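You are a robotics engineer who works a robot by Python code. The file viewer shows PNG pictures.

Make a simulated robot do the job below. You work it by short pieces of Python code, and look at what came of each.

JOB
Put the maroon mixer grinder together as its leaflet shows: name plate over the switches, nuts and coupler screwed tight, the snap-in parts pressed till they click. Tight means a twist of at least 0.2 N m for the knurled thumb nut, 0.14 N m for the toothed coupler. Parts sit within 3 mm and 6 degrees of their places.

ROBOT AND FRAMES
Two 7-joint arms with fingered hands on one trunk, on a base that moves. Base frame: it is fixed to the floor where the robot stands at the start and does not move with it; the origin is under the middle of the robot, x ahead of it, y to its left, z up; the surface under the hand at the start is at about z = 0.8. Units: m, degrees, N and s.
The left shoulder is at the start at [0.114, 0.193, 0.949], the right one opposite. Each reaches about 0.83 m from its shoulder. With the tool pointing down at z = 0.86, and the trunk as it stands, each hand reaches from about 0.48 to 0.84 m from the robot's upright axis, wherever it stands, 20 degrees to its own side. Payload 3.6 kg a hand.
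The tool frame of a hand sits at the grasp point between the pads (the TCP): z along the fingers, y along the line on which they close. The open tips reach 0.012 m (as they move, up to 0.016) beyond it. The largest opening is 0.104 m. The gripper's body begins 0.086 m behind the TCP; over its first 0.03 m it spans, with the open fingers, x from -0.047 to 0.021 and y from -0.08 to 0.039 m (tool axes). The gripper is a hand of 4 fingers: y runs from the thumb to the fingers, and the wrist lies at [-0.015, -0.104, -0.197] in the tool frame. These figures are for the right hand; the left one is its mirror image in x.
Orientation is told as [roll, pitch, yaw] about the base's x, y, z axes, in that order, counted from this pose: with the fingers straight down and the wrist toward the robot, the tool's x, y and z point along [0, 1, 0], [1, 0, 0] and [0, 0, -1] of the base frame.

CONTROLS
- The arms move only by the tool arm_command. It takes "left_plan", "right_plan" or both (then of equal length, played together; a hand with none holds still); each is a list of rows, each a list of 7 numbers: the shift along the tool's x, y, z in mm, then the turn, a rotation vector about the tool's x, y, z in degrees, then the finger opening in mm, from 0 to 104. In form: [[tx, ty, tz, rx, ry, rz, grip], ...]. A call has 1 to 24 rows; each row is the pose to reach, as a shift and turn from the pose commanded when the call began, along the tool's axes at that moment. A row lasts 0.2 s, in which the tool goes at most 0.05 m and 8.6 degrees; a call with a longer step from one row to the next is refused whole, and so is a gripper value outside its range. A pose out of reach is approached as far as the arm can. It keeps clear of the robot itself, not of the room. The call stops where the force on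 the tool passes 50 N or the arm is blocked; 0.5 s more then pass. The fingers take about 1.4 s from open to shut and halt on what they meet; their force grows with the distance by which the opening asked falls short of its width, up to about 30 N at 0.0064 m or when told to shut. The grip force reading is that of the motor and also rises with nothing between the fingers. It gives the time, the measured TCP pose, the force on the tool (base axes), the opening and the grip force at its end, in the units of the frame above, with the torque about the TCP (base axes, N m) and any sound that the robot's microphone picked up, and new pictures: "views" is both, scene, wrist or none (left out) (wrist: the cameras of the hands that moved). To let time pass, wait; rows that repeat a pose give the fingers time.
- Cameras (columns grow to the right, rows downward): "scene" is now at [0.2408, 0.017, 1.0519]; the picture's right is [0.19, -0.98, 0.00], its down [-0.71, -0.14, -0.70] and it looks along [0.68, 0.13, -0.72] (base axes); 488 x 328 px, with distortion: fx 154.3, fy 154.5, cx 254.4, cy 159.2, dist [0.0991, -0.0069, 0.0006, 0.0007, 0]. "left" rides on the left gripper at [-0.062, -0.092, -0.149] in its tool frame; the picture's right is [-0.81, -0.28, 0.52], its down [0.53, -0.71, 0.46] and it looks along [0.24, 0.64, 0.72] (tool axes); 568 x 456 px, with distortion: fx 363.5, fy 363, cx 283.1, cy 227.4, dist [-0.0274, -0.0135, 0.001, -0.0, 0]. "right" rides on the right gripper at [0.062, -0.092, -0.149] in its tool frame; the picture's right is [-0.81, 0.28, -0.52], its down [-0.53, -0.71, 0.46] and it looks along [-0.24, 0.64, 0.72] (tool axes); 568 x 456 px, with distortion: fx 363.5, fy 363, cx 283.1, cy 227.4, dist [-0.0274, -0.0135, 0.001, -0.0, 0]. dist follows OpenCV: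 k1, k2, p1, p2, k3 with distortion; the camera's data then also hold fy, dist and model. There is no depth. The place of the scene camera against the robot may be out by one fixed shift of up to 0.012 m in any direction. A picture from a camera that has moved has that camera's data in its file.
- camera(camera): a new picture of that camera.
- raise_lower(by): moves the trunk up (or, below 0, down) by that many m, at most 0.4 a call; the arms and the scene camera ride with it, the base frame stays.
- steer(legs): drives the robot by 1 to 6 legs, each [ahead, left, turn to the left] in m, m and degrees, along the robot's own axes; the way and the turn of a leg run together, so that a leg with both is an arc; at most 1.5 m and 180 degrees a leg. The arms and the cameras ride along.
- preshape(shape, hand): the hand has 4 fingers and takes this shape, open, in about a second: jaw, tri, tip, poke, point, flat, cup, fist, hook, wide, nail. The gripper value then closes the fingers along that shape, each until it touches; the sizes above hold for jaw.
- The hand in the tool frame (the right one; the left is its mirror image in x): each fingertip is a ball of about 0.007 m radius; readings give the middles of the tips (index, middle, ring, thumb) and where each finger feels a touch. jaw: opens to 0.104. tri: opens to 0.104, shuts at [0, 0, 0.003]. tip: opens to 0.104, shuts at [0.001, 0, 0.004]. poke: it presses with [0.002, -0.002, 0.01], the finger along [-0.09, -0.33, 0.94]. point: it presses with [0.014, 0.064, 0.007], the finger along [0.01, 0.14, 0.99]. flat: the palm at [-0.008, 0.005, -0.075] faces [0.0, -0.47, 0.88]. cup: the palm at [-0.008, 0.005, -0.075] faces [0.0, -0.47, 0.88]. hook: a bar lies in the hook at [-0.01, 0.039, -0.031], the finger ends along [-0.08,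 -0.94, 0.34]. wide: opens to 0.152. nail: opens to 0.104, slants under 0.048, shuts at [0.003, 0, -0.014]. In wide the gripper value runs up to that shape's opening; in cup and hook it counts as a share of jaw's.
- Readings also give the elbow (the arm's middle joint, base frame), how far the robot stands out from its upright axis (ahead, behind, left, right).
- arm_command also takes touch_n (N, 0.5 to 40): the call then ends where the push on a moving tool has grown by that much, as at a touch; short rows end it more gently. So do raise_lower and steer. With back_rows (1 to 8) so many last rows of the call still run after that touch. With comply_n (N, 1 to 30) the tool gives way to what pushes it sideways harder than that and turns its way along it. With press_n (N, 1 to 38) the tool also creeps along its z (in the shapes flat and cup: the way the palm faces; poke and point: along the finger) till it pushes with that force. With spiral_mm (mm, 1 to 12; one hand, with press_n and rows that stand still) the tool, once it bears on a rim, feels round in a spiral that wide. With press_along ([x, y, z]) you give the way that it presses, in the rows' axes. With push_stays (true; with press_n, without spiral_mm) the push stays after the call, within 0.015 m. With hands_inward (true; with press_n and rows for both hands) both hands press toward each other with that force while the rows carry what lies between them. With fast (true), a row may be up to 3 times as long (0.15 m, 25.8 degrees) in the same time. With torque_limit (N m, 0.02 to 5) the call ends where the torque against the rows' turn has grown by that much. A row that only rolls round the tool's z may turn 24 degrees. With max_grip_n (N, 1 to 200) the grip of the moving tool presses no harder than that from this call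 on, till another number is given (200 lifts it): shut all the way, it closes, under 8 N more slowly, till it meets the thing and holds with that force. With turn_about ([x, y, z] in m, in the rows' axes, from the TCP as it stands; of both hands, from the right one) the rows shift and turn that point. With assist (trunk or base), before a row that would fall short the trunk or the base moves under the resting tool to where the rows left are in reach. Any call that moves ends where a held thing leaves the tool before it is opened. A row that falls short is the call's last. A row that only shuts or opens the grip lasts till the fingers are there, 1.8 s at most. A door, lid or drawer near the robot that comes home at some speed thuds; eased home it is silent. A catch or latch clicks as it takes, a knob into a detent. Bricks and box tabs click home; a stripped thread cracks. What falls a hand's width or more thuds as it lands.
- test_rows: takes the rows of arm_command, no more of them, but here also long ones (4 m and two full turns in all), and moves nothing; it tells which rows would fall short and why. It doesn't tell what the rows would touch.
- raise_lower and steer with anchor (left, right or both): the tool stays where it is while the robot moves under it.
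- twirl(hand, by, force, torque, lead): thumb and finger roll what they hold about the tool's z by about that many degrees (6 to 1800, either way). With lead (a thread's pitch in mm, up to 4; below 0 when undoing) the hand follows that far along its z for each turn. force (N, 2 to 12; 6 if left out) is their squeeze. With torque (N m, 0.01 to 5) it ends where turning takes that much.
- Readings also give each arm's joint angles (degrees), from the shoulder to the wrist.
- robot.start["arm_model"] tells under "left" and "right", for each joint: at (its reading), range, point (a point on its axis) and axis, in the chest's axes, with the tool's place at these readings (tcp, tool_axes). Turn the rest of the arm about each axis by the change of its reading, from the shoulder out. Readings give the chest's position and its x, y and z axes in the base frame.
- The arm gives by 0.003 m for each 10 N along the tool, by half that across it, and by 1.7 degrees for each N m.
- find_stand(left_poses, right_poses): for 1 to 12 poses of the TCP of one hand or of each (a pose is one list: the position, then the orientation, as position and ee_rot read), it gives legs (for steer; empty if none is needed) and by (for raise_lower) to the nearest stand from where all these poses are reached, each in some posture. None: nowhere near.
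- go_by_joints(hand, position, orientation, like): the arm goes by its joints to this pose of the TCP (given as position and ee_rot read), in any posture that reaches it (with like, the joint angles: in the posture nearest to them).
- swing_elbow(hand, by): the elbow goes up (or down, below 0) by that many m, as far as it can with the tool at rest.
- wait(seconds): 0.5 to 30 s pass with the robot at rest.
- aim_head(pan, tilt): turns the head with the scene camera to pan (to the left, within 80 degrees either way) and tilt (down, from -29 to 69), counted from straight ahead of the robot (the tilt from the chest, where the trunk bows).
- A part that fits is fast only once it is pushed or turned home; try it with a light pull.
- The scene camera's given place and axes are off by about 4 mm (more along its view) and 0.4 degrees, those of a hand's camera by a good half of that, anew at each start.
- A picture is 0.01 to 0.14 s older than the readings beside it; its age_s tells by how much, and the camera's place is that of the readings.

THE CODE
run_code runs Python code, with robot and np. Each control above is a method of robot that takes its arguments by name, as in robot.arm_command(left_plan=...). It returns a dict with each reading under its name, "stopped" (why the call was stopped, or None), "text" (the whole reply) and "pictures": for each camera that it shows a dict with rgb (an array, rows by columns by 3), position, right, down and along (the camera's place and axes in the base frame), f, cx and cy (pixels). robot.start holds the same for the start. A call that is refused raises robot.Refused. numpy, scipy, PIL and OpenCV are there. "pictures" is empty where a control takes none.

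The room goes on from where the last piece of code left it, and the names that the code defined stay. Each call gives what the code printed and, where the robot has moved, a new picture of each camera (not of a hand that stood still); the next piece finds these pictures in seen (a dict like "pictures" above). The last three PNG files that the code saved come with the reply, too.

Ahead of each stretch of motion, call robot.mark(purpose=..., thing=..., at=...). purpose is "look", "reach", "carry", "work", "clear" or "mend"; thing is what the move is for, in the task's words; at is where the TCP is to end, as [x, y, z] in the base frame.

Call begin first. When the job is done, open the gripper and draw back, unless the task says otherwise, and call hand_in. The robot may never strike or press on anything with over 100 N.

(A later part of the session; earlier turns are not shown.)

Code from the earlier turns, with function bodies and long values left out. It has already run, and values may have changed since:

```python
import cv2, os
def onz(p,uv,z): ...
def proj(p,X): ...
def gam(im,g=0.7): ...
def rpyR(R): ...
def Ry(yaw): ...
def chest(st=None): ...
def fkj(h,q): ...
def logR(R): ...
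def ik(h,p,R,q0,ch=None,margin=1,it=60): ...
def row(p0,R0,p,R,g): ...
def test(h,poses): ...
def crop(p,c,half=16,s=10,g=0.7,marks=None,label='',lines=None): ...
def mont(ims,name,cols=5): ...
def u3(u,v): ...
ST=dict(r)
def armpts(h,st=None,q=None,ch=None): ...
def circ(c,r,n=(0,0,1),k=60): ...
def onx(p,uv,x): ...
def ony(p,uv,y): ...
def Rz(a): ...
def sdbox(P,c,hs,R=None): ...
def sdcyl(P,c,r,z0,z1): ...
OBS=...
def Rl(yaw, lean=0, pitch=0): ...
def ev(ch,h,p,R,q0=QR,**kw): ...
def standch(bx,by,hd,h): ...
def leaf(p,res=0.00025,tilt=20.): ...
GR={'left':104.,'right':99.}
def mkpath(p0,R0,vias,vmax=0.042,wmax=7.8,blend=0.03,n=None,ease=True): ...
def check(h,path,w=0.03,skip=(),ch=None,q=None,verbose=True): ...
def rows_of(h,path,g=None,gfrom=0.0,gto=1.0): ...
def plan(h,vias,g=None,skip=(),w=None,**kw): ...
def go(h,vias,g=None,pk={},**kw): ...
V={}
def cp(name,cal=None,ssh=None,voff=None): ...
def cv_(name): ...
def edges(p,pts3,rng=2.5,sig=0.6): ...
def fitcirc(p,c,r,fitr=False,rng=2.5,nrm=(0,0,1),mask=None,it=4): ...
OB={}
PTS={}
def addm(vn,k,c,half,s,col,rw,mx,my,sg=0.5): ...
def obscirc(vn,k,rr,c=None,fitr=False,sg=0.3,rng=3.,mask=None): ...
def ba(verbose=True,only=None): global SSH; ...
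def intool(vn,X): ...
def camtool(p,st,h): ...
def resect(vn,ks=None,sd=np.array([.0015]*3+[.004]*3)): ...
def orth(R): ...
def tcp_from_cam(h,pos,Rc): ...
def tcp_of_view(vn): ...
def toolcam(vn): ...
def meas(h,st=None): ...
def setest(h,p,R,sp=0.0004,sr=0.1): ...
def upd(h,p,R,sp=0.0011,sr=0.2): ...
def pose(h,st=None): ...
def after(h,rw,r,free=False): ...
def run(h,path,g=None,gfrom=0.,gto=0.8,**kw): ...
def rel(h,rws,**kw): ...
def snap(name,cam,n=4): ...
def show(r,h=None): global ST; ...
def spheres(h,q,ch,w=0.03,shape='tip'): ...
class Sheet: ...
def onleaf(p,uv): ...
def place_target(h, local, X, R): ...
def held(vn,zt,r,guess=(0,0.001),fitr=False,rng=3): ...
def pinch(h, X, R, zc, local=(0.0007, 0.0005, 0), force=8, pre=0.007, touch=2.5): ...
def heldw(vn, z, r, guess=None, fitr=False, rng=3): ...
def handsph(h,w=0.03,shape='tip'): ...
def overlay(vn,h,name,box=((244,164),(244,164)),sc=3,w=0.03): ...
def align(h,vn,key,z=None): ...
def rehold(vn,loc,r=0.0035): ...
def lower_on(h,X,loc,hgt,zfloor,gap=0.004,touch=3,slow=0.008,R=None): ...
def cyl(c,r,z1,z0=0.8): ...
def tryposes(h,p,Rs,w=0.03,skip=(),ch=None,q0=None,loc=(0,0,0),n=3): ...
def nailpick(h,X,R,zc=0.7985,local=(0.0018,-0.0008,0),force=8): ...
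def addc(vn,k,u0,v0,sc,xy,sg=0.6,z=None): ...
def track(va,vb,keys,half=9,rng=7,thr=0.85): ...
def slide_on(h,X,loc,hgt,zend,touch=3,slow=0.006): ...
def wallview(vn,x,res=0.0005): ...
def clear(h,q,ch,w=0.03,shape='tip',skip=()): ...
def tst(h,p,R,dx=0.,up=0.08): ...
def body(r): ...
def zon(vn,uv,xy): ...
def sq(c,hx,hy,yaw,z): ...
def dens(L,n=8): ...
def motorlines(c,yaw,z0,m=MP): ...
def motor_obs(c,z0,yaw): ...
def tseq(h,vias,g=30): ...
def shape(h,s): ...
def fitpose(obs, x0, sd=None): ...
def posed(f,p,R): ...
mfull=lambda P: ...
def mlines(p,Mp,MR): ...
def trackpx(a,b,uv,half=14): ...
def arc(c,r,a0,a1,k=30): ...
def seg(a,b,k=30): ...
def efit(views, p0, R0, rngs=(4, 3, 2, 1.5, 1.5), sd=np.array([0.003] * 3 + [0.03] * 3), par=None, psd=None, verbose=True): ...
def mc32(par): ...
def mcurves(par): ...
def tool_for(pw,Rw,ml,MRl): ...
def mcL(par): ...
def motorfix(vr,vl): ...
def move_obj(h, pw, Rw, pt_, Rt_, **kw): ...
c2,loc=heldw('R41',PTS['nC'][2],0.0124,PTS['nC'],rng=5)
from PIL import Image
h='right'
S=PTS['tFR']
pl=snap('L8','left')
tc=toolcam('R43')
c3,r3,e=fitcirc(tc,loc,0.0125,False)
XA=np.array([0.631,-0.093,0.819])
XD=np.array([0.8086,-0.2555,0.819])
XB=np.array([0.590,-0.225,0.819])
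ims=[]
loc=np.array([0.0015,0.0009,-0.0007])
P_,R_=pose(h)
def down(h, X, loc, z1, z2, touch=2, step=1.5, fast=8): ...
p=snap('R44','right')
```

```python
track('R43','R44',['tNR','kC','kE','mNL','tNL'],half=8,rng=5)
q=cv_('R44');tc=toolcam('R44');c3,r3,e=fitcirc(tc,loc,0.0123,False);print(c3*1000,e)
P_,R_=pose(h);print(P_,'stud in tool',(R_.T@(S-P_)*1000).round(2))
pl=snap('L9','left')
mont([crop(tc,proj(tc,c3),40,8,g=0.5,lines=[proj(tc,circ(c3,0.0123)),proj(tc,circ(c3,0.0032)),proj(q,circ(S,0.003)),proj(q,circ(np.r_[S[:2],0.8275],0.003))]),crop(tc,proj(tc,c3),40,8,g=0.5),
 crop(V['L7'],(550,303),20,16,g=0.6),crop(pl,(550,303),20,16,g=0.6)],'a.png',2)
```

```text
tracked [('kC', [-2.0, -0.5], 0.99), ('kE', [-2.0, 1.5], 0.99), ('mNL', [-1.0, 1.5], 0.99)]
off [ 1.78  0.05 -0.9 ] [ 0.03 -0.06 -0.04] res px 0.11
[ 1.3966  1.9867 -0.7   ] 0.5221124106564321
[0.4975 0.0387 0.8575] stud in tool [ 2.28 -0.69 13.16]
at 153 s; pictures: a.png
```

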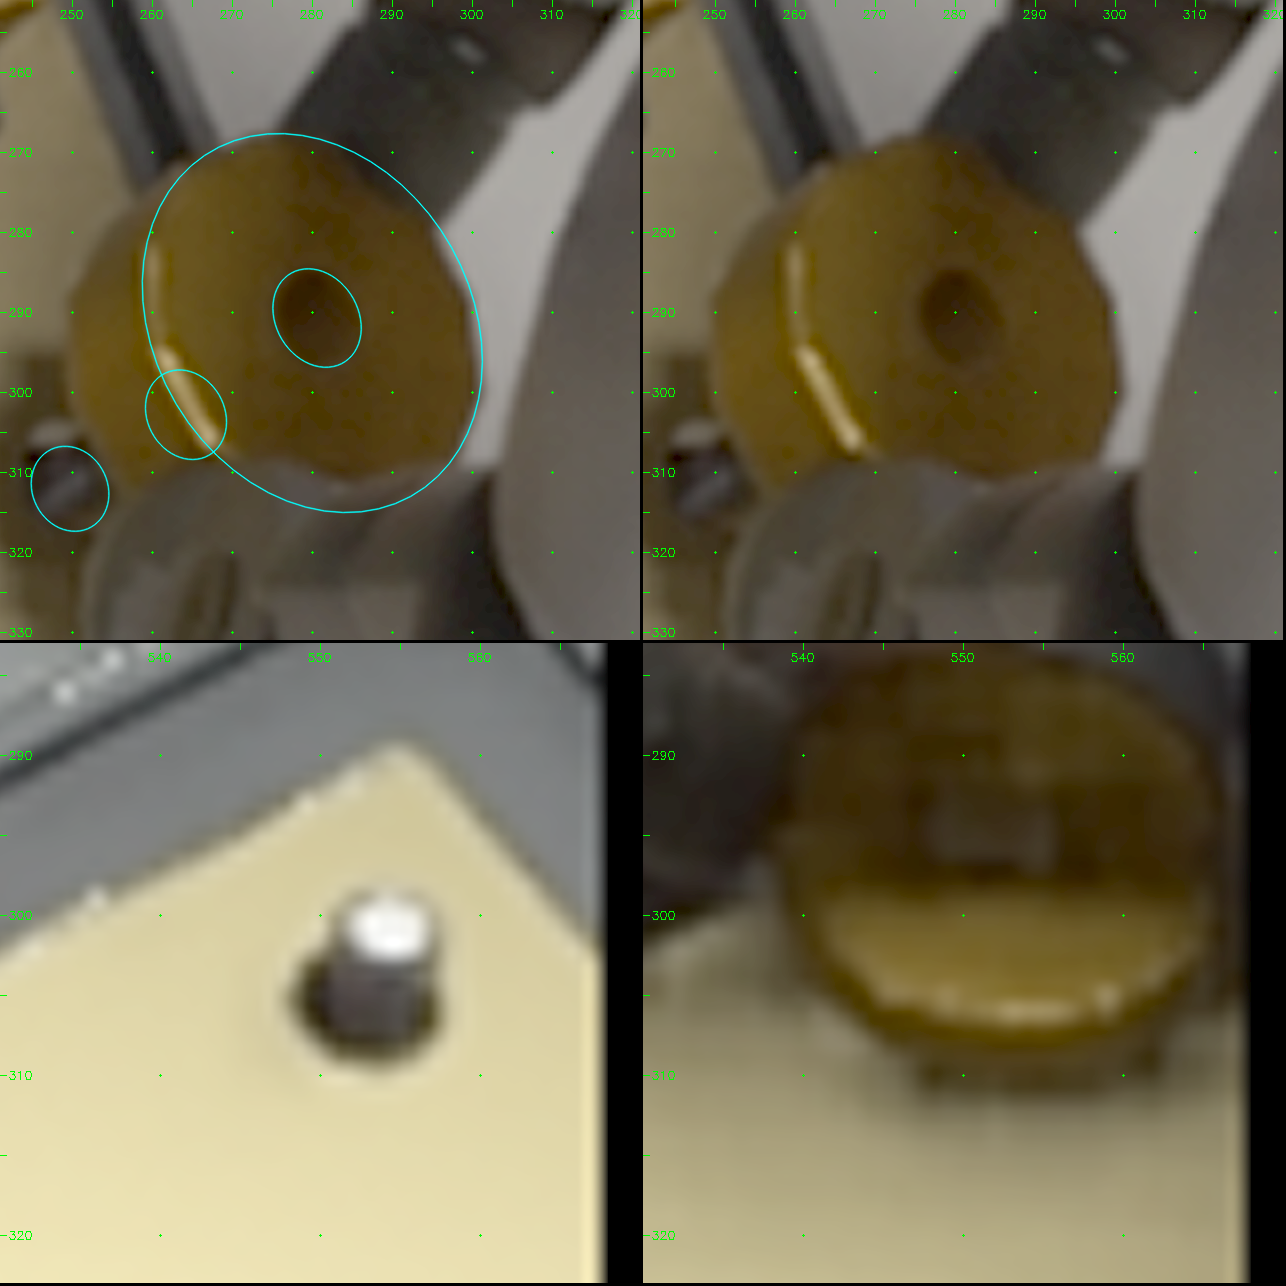

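```python
g=GR[h]
r=rel(h,[[0.3,-0.8,0,0,0,0,g],[0.6,-1.6,0,0,0,0,g]]+[[0.6,-1.6,0,0,0,0,g]]*5,press_n=2.5)
p=snap('R45','right');track('R43','R45',['tNR','kC','kE','mNL','tNL'],half=8,rng=5)
q=cv_('R45');tc=toolcam('R45');c3,r3,e=fitcirc(tc,loc,0.0123,False);print(c3*1000,e)
P_,R_=pose(h);print(P_,'stud in tool',(R_.T@(S-P_)*1000).round(2))
mont([crop(tc,proj(tc,c3),40,8,g=0.5,lines=[proj(tc,circ(c3,0.0123)),proj(tc,circ(c3,0.0032)),proj(q,circ(S,0.003)),proj(q,circ(np.r_[S[:2],0.8275],0.003))]),crop(tc,proj(tc,c3),40,8,g=0.5)],'a.png',2)
```

```text
t 154.6 right [0.4956, 0.0371, 0.8524] [0.0, -0.1, 44.9] F [-0.2, 0.1, -0.4] T [-0.01, -0.01, -0.03] w 0.0211 gf 8.2 q [112, 25, -98, 106, -128, 54, -131] el [ 0.37 -0.32  1.1 ]
  >> right_touch: [[-0.0005, 0.0133, 0.0043], -, -, [0.0, -0.0108, 0.0026]]
   est [0.4956 0.0371 0.8524] [-0.  -0.1 44.9]
tracked [('tNR', [0.8, -0.2], 0.95), ('kC', [0.8, 0.0], 0.99), ('kE', [1.0, 0.0], 0.99), ('mNL', [1.0, 0.0], 0.99)]
off [-0.09 -0.09 -0.4 ] [0.06 0.05 0.03] res px 0.13
[ 1.5863  0.9513 -0.7   ] 0.819185496971938
[0.4963 0.0374 0.852 ] stud in tool [2.27 1.07 7.7 ]
at 155 s; pictures: scene, right, a.png
```

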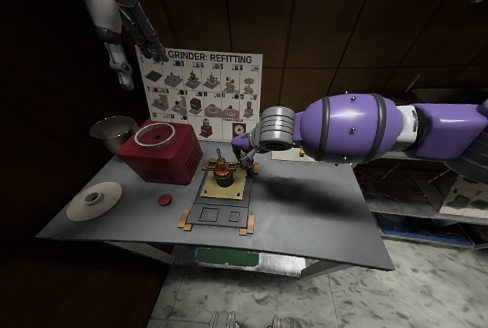

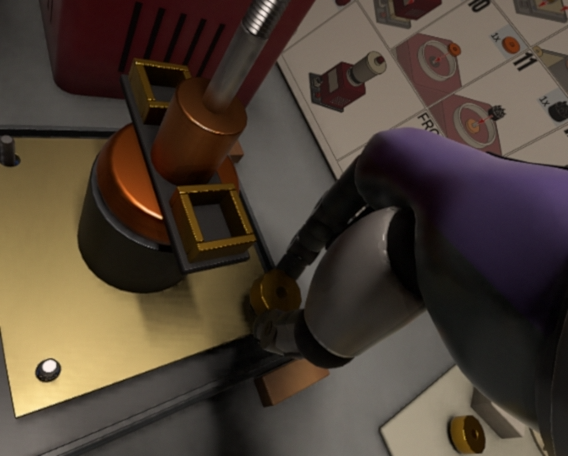

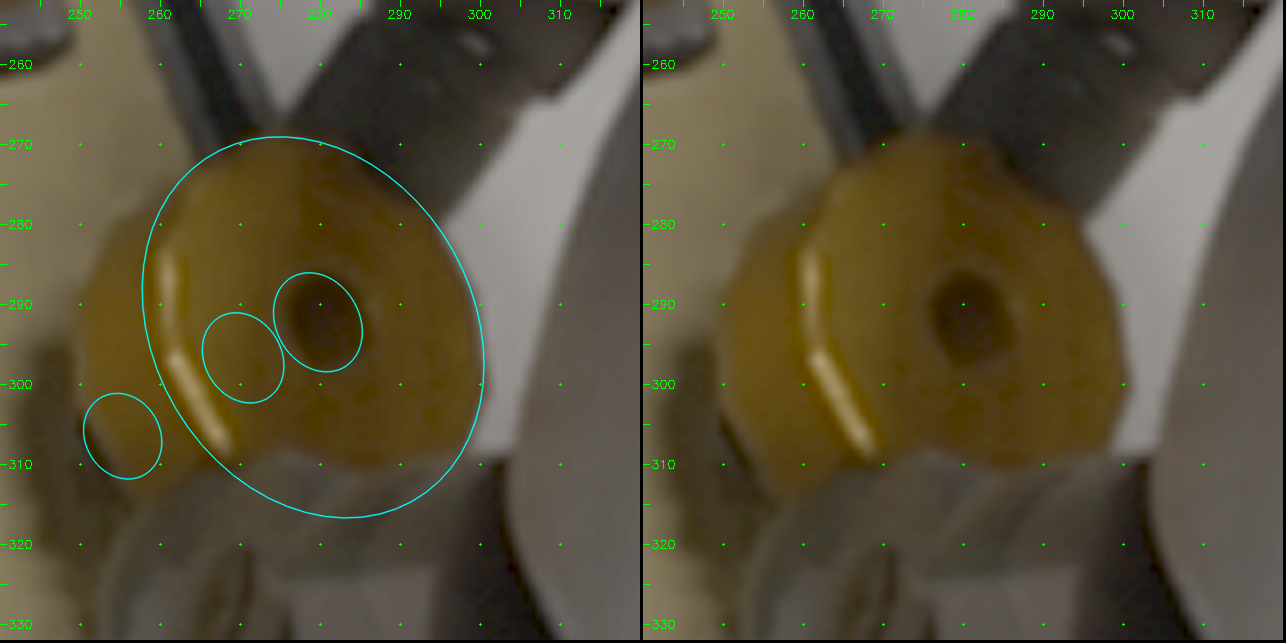

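```python
r=rel(h,[[0.8,0.2,0,0,0,0,g],[1.4,0.3,0,0,0,0,g]]+[[1.4,0.3,0,0,0,0,g]]*6,press_n=2.5)
def look(vn,ref,S,loc,keys,rr=0.0123):
    hh='right' if vn[0]=='R' else 'left'
    snap(vn,hh);track(ref,vn,keys,half=8,rng=5)
    q=cv_(vn);tc=toolcam(vn);c3,r3,e=fitcirc(tc,loc,rr,False);print('held',c3*1000,e)
    P_,R_=pose(hh);print(P_,'target in tool',(R_.T@(S-P_)*1000).round(2))
    mont([crop(tc,proj(tc,c3),40,8,g=0.5,lines=[proj(tc,circ(c3,rr)),proj(q,circ(S,0.003)),proj(q,circ(np.r_[S[:2],0.8275],0.003))]),crop(tc,proj(tc,c3),40,8,g=0.5)],'a.png',2)
look('R46','R43',S,loc,['tNR','kC','kE','mNL','tNL'])
```

```text
t 156.4 right [0.4941, 0.0381, 0.8458] [0.1, -0.3, 45.1] F [-0.2, -0.6, 1.6] T [-0.01, -0.01, 0.02] w 0.0213 gf 8.0 q [111, 24, -98, 106, -129, 53, -130] el [ 0.37 -0.32  1.09]
  >> right_touch: [[-0.0006, 0.0125, 0.0036], -, -, [-0.0003, -0.011, 0.0026]]
   est [0.4941 0.0381 0.8458] [ 0.1 -0.3 45.1]
tracked [('tNR', [-0.8, 0.8], 0.95), ('kC', [0.2, -0.5], 0.98), ('kE', [0.2, 0.5], 1.0), ('mNL', [0.0, 0.2], 0.99)]
off [ 0.25  0.57 -0.48] [-0.12 -0.01 -0.02] res px 0.17
held [ 0.9023  0.9513 -0.7   ] 0.38840826238493475
[0.4953 0.0384 0.8455] target in tool [0.89 1.14 1.21]
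at 156 s; pictures: scene, right, a.png
```

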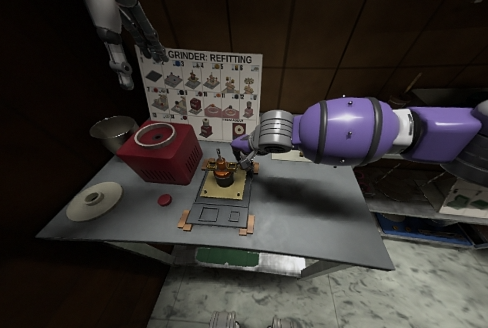

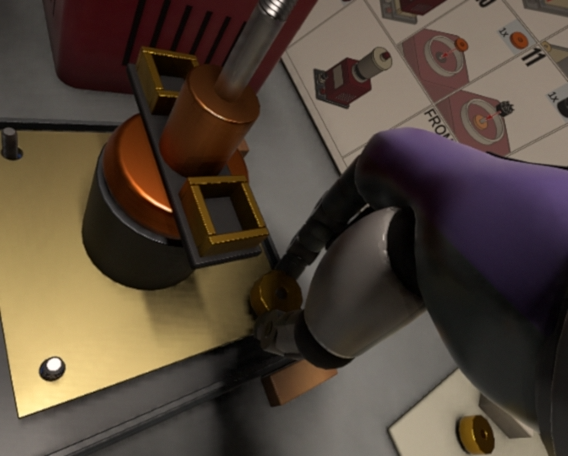

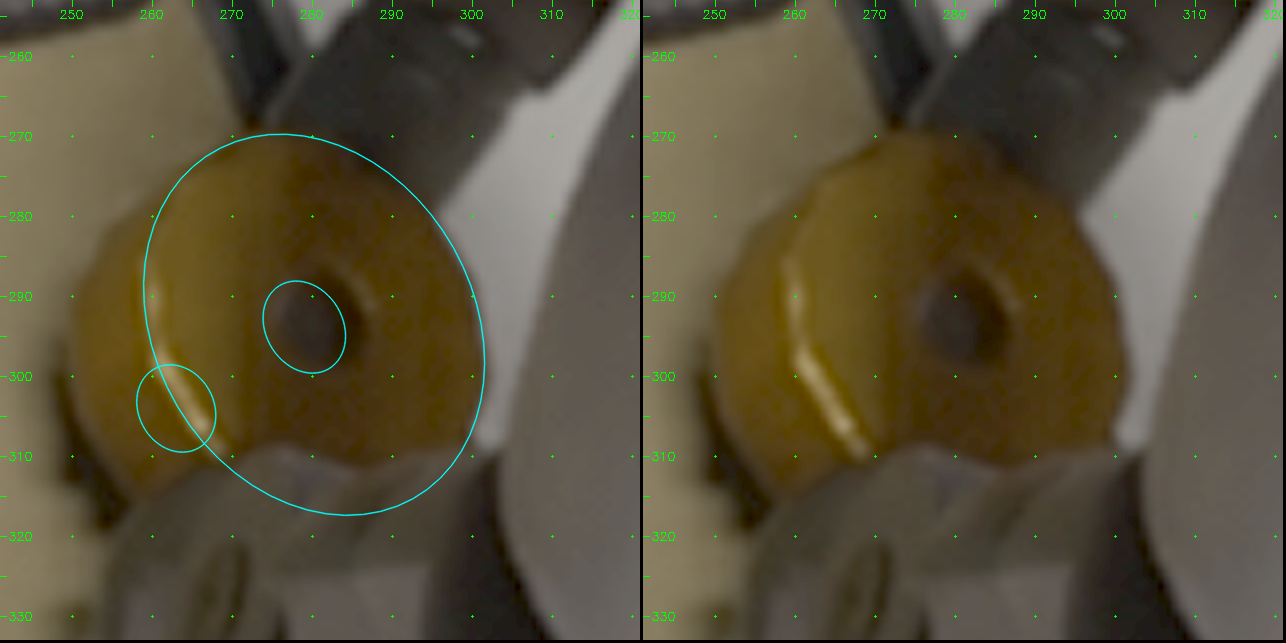

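```python
robot.mark(purpose='work',thing='knurled thumb nut',at=[0.4953,0.0384,0.841])
def tw(h,**kw):
    r=robot.twirl(hand=h,**kw);show(r,h);setest(h,*meas(h),0.001,0.2);GR[h]=r[h+'_width']*1000;print(r[h+'_fingertips']);return r
r=tw(h,by=720,force=6,torque=0.26,lead=1.0)
print(r['text'][:1500])
look('R47','R43',S,loc,['tNR','kC','kE','mNL','tNL'])
```

```text
t 190.5 right [0.4952, 0.038, 0.8415] [0.0, -0.2, 44.9] F [0.4, -0.1, -0.5] T [0.01, 0.01, -0.02] w 0.027 gf 0.1 q [110, 24, -99, 106, -130, 53, -130] el [ 0.37 -0.32  1.09]
  >> fingers rolled: 722.0
  >> strokes: 17
[[0.0061, 0.02, 0.0053], [-0.0077, -0.0034, -0.0507], [-0.0249, -0.0049, -0.0604], [-0.0076, -0.02, 0.0032]]
time_s: 190.5
left_position: [0.4853, 0.1979, 1.1263]
left_ee_rot: [-0.1, 0.0, 0.1]
left_wrist_force: [0.0, 0.3, -0.2]
left_ft_torque: [-0.02, -0.02, 0.04]
left_width: 0.1037
left_grip_force: 0.1
left_shape: jaw
left_fingertips: [[-0.0064, 0.0581, 0.0033], [0.0108, 0.0596, 0.0036], [0.028, 0.0597, 0.0003], [0.0, -0.0587, 0.0018]]
left_joint angles: [118.8, 58.8, -52.0, 118.7, 75.4, -102.3, 52.1]
left_elbow: [0.2582, 0.4194, 1.1602]
right_position: [0.4952, 0.038, 0.8415]
right_ee_rot: [0.0, -0.2, 44.9]
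right_wrist_force: [0.4, -0.1, -0.5]
right_ft_torque: [0.01, 0.01, -0.02]
right_width: 0.027
right_grip_force: 0.1
right_shape: tip
right_fingertips: [[0.0061, 0.02, 0.0053], [-0.0077, -0.0034, -0.0507], [-0.0249, -0.0049, -0.0604], [-0.0076, -0.02, 0.0032]]
right_joint angles: [110.5, 24.3, -98.7, 105.7, -129.6, 53.0, -130.2]
right_elbow: [0.3698, -0.3227, 1.0922]
trunk travel left (down, up): [-0.379, 0.157]
robot x, y, heading: [0.0046, -0.031, 0.2]
stands out: [0.561, 0.265, 0.523, 0.355]
chest position: [0.0596, -0.0292, 1.1555]
chest axes: [[0.8675, 0.0025, -0.4974], [-0.0028, 1.0, 0.0], [0.4974, 0.0014, 0.8675]]
head pan, tilt: [5.1, 50.0]
fingers rolled: 722.0
strokes: 17
tracked [('tNR', [1.5, 1.5], 0.95), ('kC', [1.2, 0.5], 0.95), ('kE', [1.0, 1.0], 0.99), ('mNL', [0.8, 0.8], 0.99)]
off [-0.18  0.83  0.02] [-0.09  0.06  0.05] res px 0.2
held [ 0.1648  1.7227 -0.7   ] 0.38406078533366667
[0.4954 0.0387 0.8415] target in tool [ 0.83  0.84 -2.85]
at 190 s; pictures: scene, right, a.png
```

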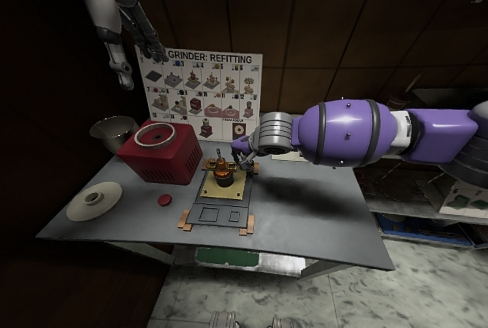

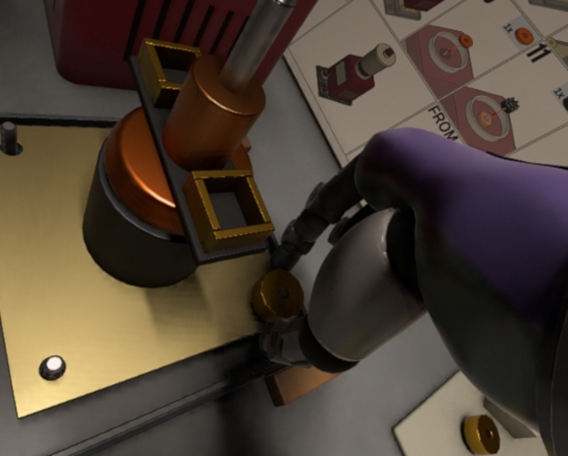

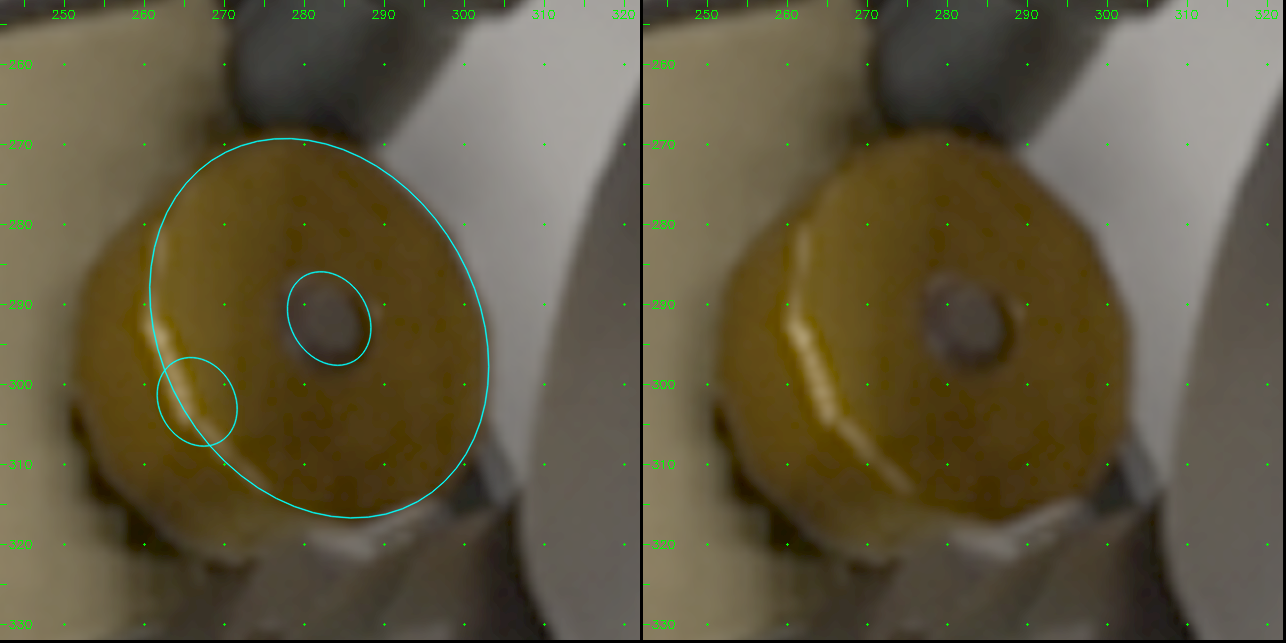

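```python
r=tw(h,by=1260,force=6,torque=0.26,lead=0.3)
look('R48','R43',S,loc,['tNR','kC','kE','mNL','tNL'])
```

```text
STOP: it turns too hard, or the strokes slip, at about 0.17 N m
t 238.7 right [0.4856, 0.0169, 0.8291] [-0.4, -0.6, -15.5] F [0.0, -6.5, 2.3] T [-0.04, -0.03, -0.03] w 0.0298 gf 0.1 q [104, 11, -96, 105, -142, 99, -71] el [ 0.38 -0.25  1.06]
  >> right_touch: [[0.0022, 0.0251, 0.0118], -, -, [0.0054, -0.0266, 0.0012]]
  >> fingers rolled: 578.0
  >> strokes: 14
  >> stopped: it turns too hard, or the strokes slip, at about 0.17 N m
[[-0.0013, 0.0243, 0.0043], [-0.0085, -0.0036, -0.0473], [-0.0254, -0.0073, -0.0562], [-0.0018, -0.0246, 0.0034]]
tracked [('kC', [-1.8, -1.0], 0.93)]
off [-0.   -0.65 -0.19] [-0.03  0.01 -0.02] res px 0.01
held [ 0.1142  0.7364 -0.7   ] 0.8965042361361728
[0.4864 0.0164 0.8291] target in tool [ 24.89   2.62 -15.35]
at 239 s; pictures: scene, right, a.png
```

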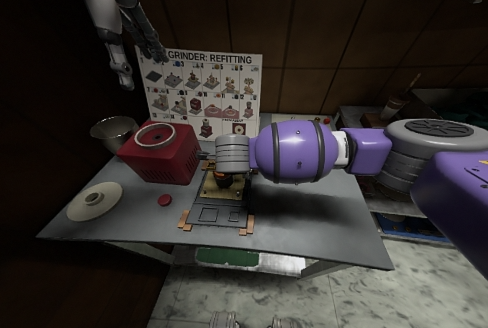

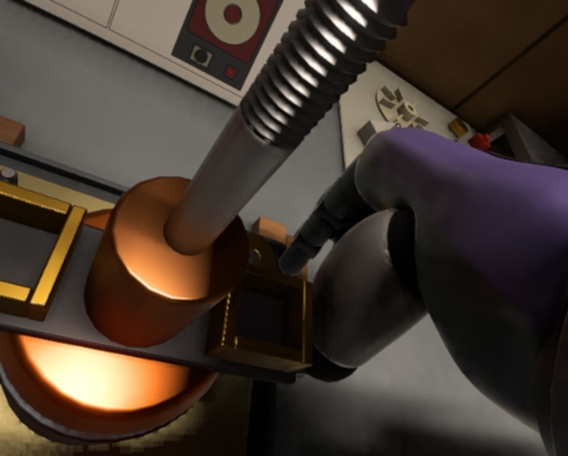

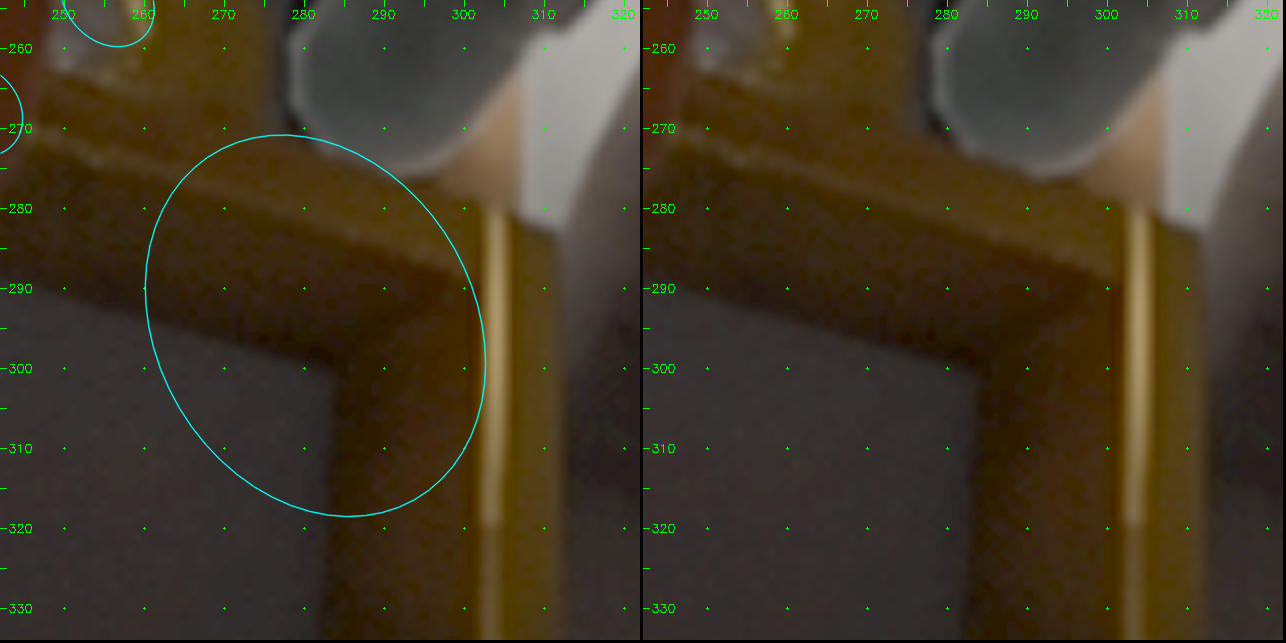

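```python
print(r['text'])
ps=snap('S16','scene');pl=snap('L10','left')
Image.fromarray(gam(cv2.resize(V['R48']['rgb'],None,fx=2,fy=2,interpolation=cv2.INTER_CUBIC),0.6)).save('a.png')
Image.fromarray(gam(cv2.resize(pl['rgb'],None,fx=2,fy=2,interpolation=cv2.INTER_CUBIC),0.7)).save('b.png')
mont([crop(cp('S15'),(225,190),(70,55),5),crop(ps,(225,190),(70,55),5)],'c.png',2)
print(clear(h,np.array(ST['right_joint angles']),chest(),0.03,'tip',())[:6])
```

```text
time_s: 238.7
left_position: [0.4856, 0.1973, 1.1255]
left_ee_rot: [-0.1, -0.1, 0.1]
left_wrist_force: [-0.1, -0.3, 0.4]
left_mean force: [-0.04, 0.14, 0.07]
left_ft_torque: [-0.01, 0.02, -0.04]
left_width: 0.1037
left_grip_force: 0.1
left_shape: jaw
left_fingertips: [[-0.0064, 0.0581, 0.0033], [0.0108, 0.0596, 0.0036], [0.028, 0.0597, 0.0003], [0.0, -0.0587, 0.0018]]
left_joint angles: [118.7, 58.9, -52.1, 118.8, 75.4, -102.2, 52.1]
left_elbow: [0.257, 0.416, 1.161]
right_position: [0.4856, 0.0169, 0.8291]
right_ee_rot: [-0.4, -0.6, -15.5]
right_wrist_force: [0.0, -6.5, 2.3]
right_mean force: [0.5, -5.86, 1.66]
right_ft_torque: [-0.04, -0.03, -0.03]
right_width: 0.0298
right_grip_force: 0.1
right_shape: tip
right_fingertips: [[-0.0013, 0.0243, 0.0043], [-0.0085, -0.0036, -0.0473], [-0.0254, -0.0073, -0.0562], [-0.0018, -0.0246, 0.0034]]
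right_touch: [[0.0022, 0.0251, 0.0118], -, -, [0.0054, -0.0266, 0.0012]]
right_joint angles: [103.9, 11.4, -95.9, 104.6, -142.5, 98.8, -71.2]
right_elbow: [0.3768, -0.2528, 1.057]
trunk travel left (down, up): [-0.38, 0.157]
robot x, y, heading: [0.0046, -0.031, 0.2]
stands out: [0.561, 0.265, 0.523, 0.28]
chest position: [0.0592, -0.0307, 1.1553]
chest axes: [[0.868, 0.0027, -0.4965], [-0.0028, 1.0, 0.0006], [0.4965, 0.0009, 0.868]]
head pan, tilt: [5.1, 50.0]
fingers rolled: 578.0
strokes: 14
stopped: it turns too hard, or the strokes slip, at about 0.17 N m
[(-0.003, 'motor', 4), (0.046, 'table', 1), (0.1, 'housing', 11), (0.125, 'leaflet', 1), (0.134, 'nA', 13), (0.157, 'b1', 13)]
at 239 s; pictures: a.png, b.png, c.png
```

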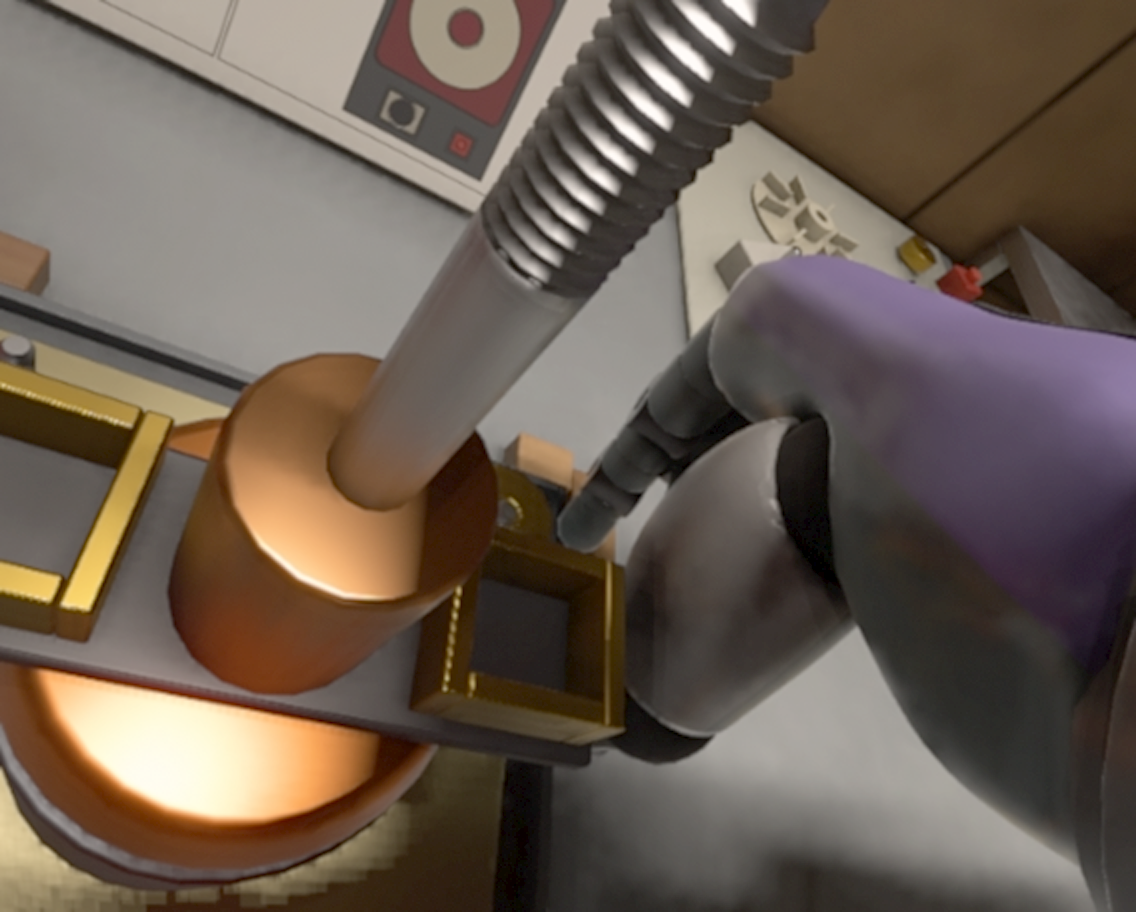

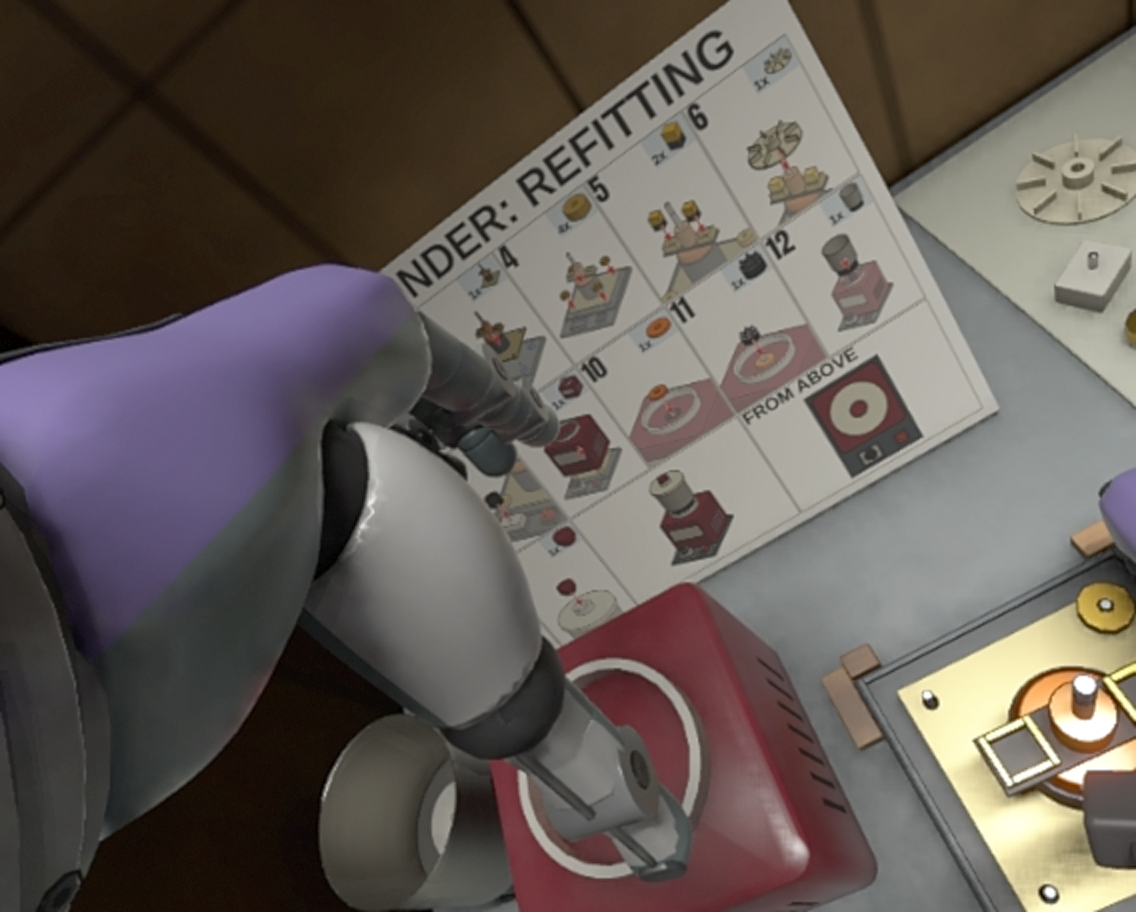

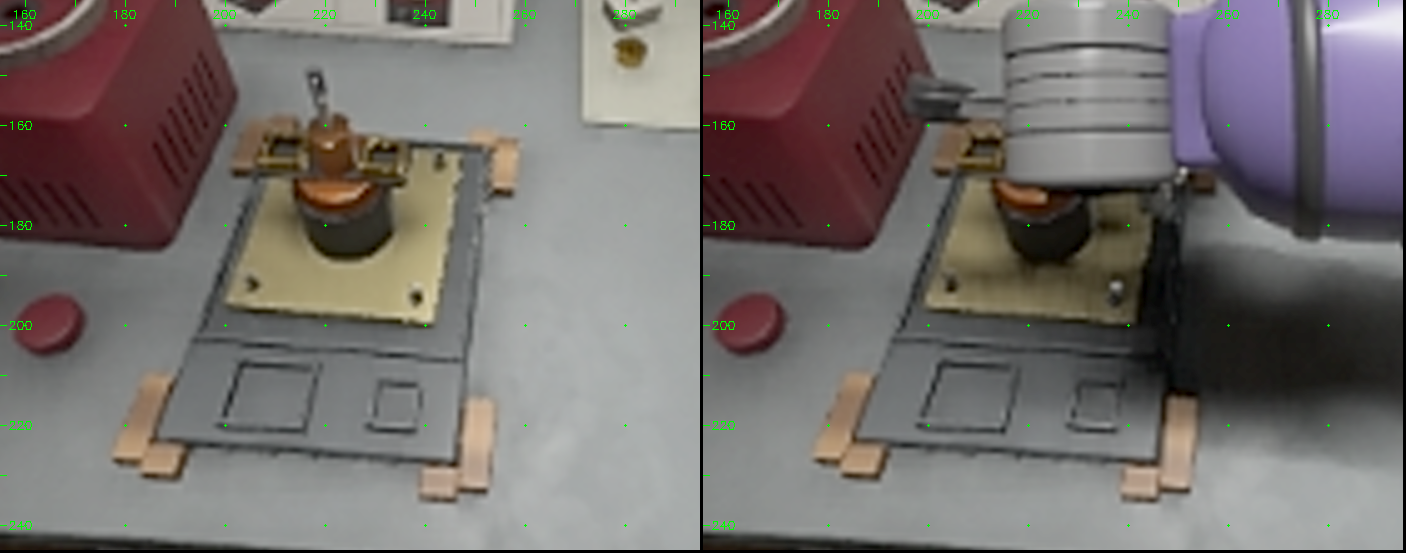

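```python
P_,R_=pose(h);print(P_)
Sn=S+[-0.0015,0,0]
R=Ry(55);Th=np.r_[Sn[:2],0.866]-R@np.array([0.0005,0.0005,0])
vias=[(P_+[0,-0.003,0.012],R_),(P_+[0.0,-0.002,0.04],Ry(-10)),(Th+[0,-0.003,0.004],Ry(35)),(Th,R)]
path=plan(h,vias,g=38,blend=0.01,vmax=0.025)
A=[spheres(h,ik(h,a,b,np.array(ST['right_joint angles']),chest(),margin=0)[0],chest(),0.03,'tip') for a,b in path]
for (a,rr),(pp,RR) in zip(A,path):
    d=OBS['motor'](a)-rr;print(pp.round(3),round(rpyR(RR)[2]),d.round(3)[:14])
```

```text
[0.4864 0.0164 0.8291]
check right 12 rows; unreach [] clear [(0.003, 'motor', 'row0', 's6'), (0.057, 'table', 'row0', 's1'), (0.107, 'housing', 'row0', 's11')] q [ 114.   25.  -98.  104. -118.   49. -146.]
every row is in reach
[0.486 0.014 0.841] -15 [0.014 0.04  0.054 0.077 0.004 0.023 0.003 0.027 0.035 0.037 0.064 0.016 0.051 0.068]
[0.486 0.014 0.864] -11 [0.029 0.06  0.061 0.086 0.026 0.016 0.02  0.046 0.044 0.051 0.084 0.035 0.063 0.077]
[0.487 0.017 0.869] -4 [0.033 0.061 0.062 0.088 0.029 0.017 0.025 0.05  0.049 0.058 0.092 0.044 0.061 0.076]
[0.489 0.021 0.869] 3 [0.031 0.059 0.06  0.087 0.029 0.018 0.027 0.049 0.052 0.062 0.097 0.05  0.059 0.074]
[0.49  0.024 0.87 ] 10 [0.031 0.057 0.059 0.086 0.029 0.019 0.028 0.048 0.054 0.066 0.101 0.056 0.058 0.073]
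[0.491 0.028 0.87 ] 18 [0.031 0.055 0.058 0.085 0.029 0.019 0.029 0.047 0.056 0.069 0.105 0.061 0.056 0.072]
[0.492 0.031 0.87 ] 25 [0.032 0.051 0.056 0.085 0.029 0.02  0.03  0.046 0.058 0.072 0.108 0.067 0.056 0.072]
[0.494 0.035 0.87 ] 32 [0.032 0.047 0.052 0.085 0.029 0.021 0.031 0.045 0.06  0.074 0.112 0.072 0.055 0.071]
[0.494 0.037 0.869] 40 [0.031 0.042 0.047 0.084 0.031 0.023 0.032 0.045 0.062 0.077 0.115 0.078 0.054 0.071]
[0.494 0.038 0.868] 47 [0.029 0.038 0.043 0.083 0.03  0.026 0.034 0.045 0.065 0.081 0.119 0.084 0.051 0.07 ]
[0.494 0.039 0.867] 52 [0.028 0.034 0.04  0.082 0.029 0.028 0.035 0.045 0.067 0.083 0.122 0.089 0.048 0.07 ]
[0.494 0.039 0.866] 55 [0.028 0.032 0.038 0.082 0.028 0.029 0.036 0.045 0.068 0.085 0.123 0.091 0.046 0.069]
at 239 s; pictures: scene
```

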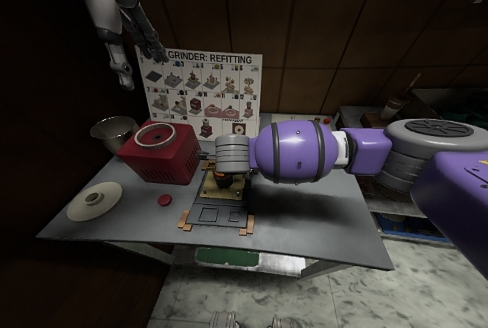

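```python
robot.mark(purpose='mend',thing='knurled thumb nut',at=[0.494,0.039,0.8405])
vias=[(P_+[0,-0.005,0.010],R_),(P_+[0.0,-0.005,0.04],Ry(-10)),(Th+[0,-0.003,0.004],Ry(35)),(Th,R)]
path=plan(h,vias,g=38,blend=0.01,vmax=0.022)
r=run(h,path,g=38,gfrom=0.2,touch_n=8)
p=snap('R49','right');pl=snap('L11','left')
sh=Sheet([('R49',k,PTS[k]) for k in('tNL','tNR','tFR','tFL','kA','kB','kC','kD','kE','mNL','lfBL','lfR')],half=14,sc=10,cols=4,name='a.png')
mont([crop(p,proj(p,S),45,8,g=0.55,lines=[proj(p,circ(S,0.0022)),proj(p,circ(np.r_[S[:2],0.8413],0.0123))])],'b.png')
```

```text
check right 12 rows; unreach [] clear [(0.003, 'motor', 'row0', 's4'), (0.056, 'table', 'row0', 's1'), (0.108, 'housing', 'row0', 's11')] q [ 114.   25.  -98.  104. -118.   49. -146.]
every row is in reach
t 243.1 right [0.4912, 0.042, 0.8674] [0.2, -0.3, 55.2] F [1.2, 0.1, 0.1] T [-0.02, -0.04, -0.02] w 0.0357 gf 0.0 q [116, 25, -101, 105, -118, 46, -144] el [ 0.37 -0.33  1.12]
   est [0.4931 0.0401 0.8665] [ 0.14 -0.2  55.14]
at 243 s; pictures: scene, right, a.png, b.png
```

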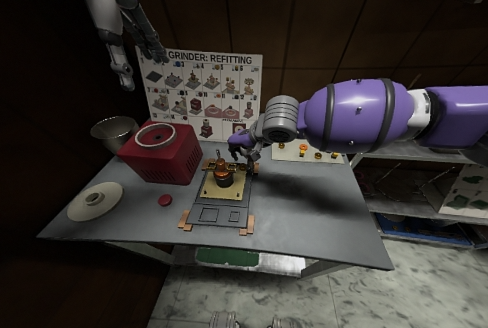

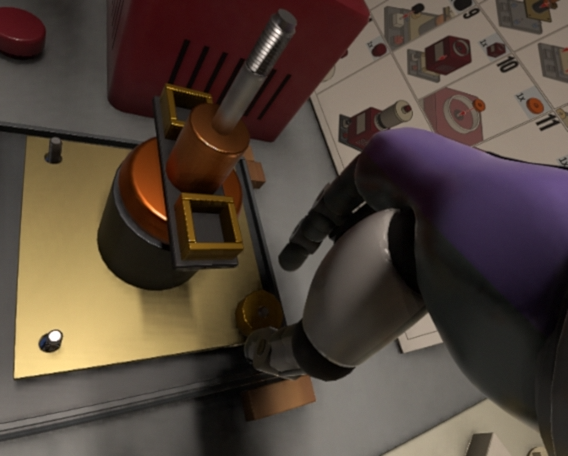

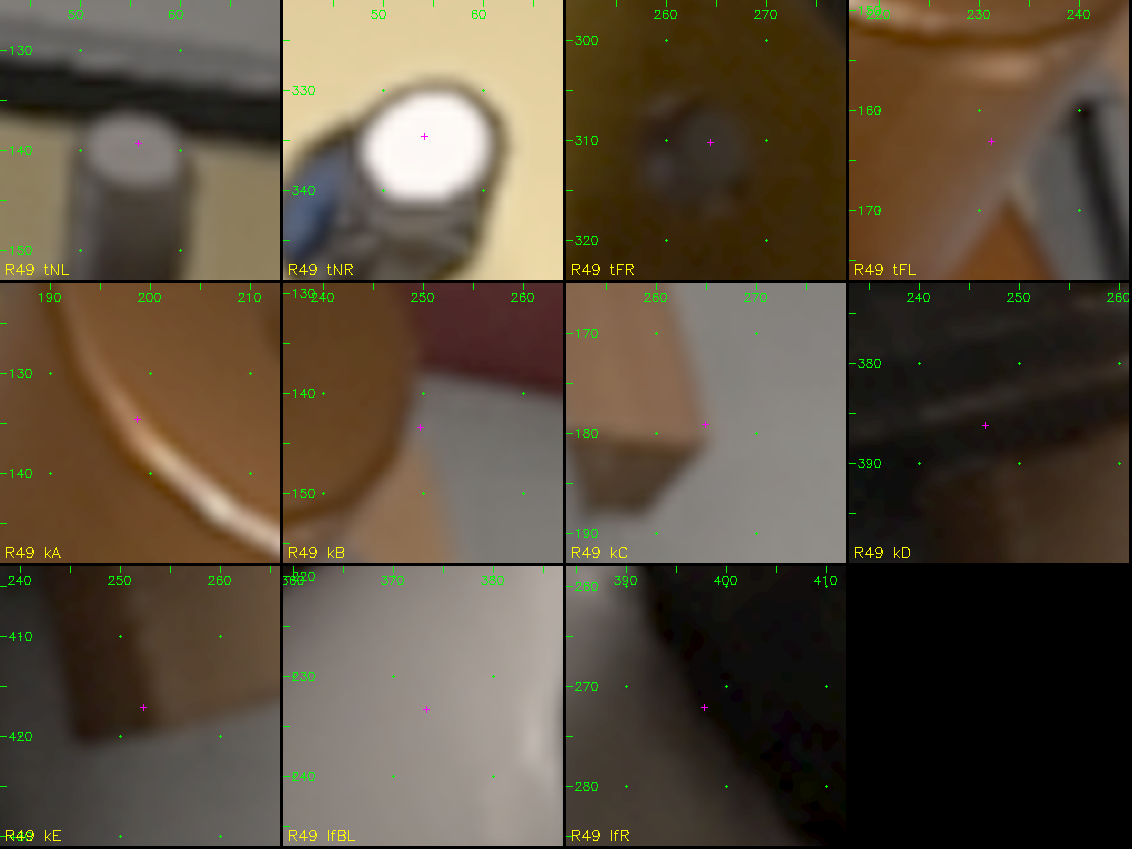

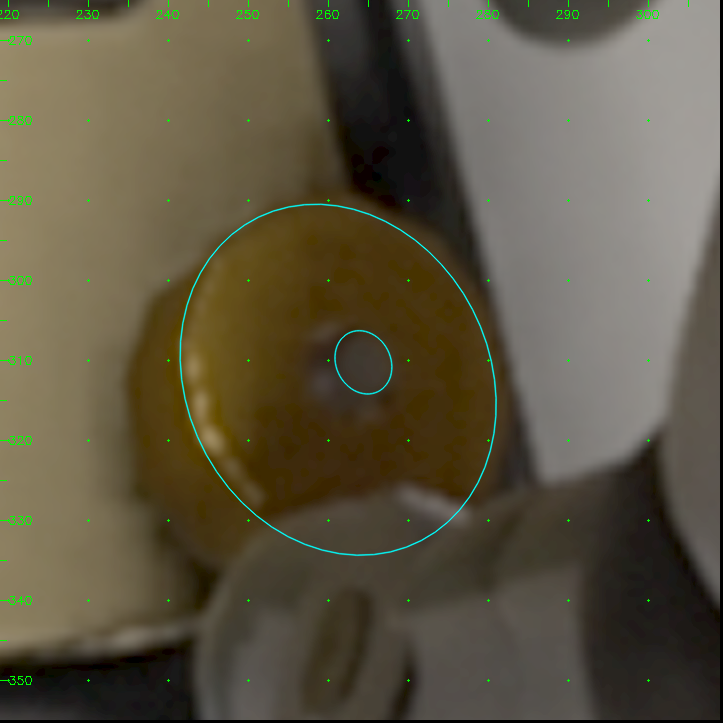

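```python
for k,uv in(('kC',(265.2,180.9)),('kE',(253.4,419.9))): OB[('R49',k)]=(np.array(uv),0.4)
resect('R49');setest(h,*tcp_of_view('R49'),0.0002,0.05);q=cv_('R49')
for k,uv in(('tNL',(55.2,140.0)),('tNR',(54.4,335.5)),('tFR',(264.6,310.3))): print(k,onz(q,np.array(uv),0.8443),PTS[k])
Sn=onz(q,np.array((264.6,310.3)),0.8443)
P_,R_=pose(h);print(P_)
T=np.r_[Sn[:2],0.8412]-R_@np.array([0.0002,0.0003,0])
run(h,[(T+[0,0,z],R_) for z in(0.019,0.011,0.005,0.002,0)],touch_n=3)
r=rel(h,[[0,0,0,0,0,0,0]],max_grip_n=200);print(r['right_fingertips'])
p=snap('R50','right')
mont([crop(p,(280,295),45,8,g=0.55,marks=[proj(toolcam('R50'),np.array([0,0,-0.003]))])],'b.png')
```

```text
R49 off [-0.23  1.08 -0.02] [ 0.13  0.01 -0.03] res 0.17
tNL [0.3966 0.1391 0.8443] [0.397  0.1378 0.8443]
tNR [0.3971 0.0407 0.8443] [0.3972 0.0396 0.8444]
tFR [0.4954 0.0412 0.8443] [0.4954 0.0398 0.8443]
[0.4927 0.0422 0.8667]
t 244.7 right [0.4954, 0.0423, 0.8428] [0.2, -0.2, 55.2] F [0.0, 0.2, -0.9] T [0.03, 0.03, 0.0] w 0.0357 gf 0.0 q [113, 24, -102, 102, -120, 44, -144] el [ 0.37 -0.33  1.11]
   est [0.4954 0.0409 0.8413] [ 0.24 -0.33 55.13]
t 247.0 right [0.4954, 0.0421, 0.8427] [0.4, -0.2, 55.3] F [-2.4, -0.9, -0.4] T [0.03, -0.03, 0.05] w 0.015 gf 30.0 q [113, 24, -102, 102, -120, 44, -145] el [ 0.37 -0.33  1.11]
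  >> right_touch: [[0.0011, 0.0118, 0.0032], -, -, [-0.0001, -0.012, 0.003]]
   est [0.4954 0.041  0.8414] [ 0.25 -0.32 55.14]
[[0.0017, 0.0147, 0.0044], [-0.0086, -0.0034, -0.058], [-0.0246, -0.0053, -0.0649], [-0.0012, -0.0168, 0.0017]]
at 247 s; pictures: scene, right, b.png
```

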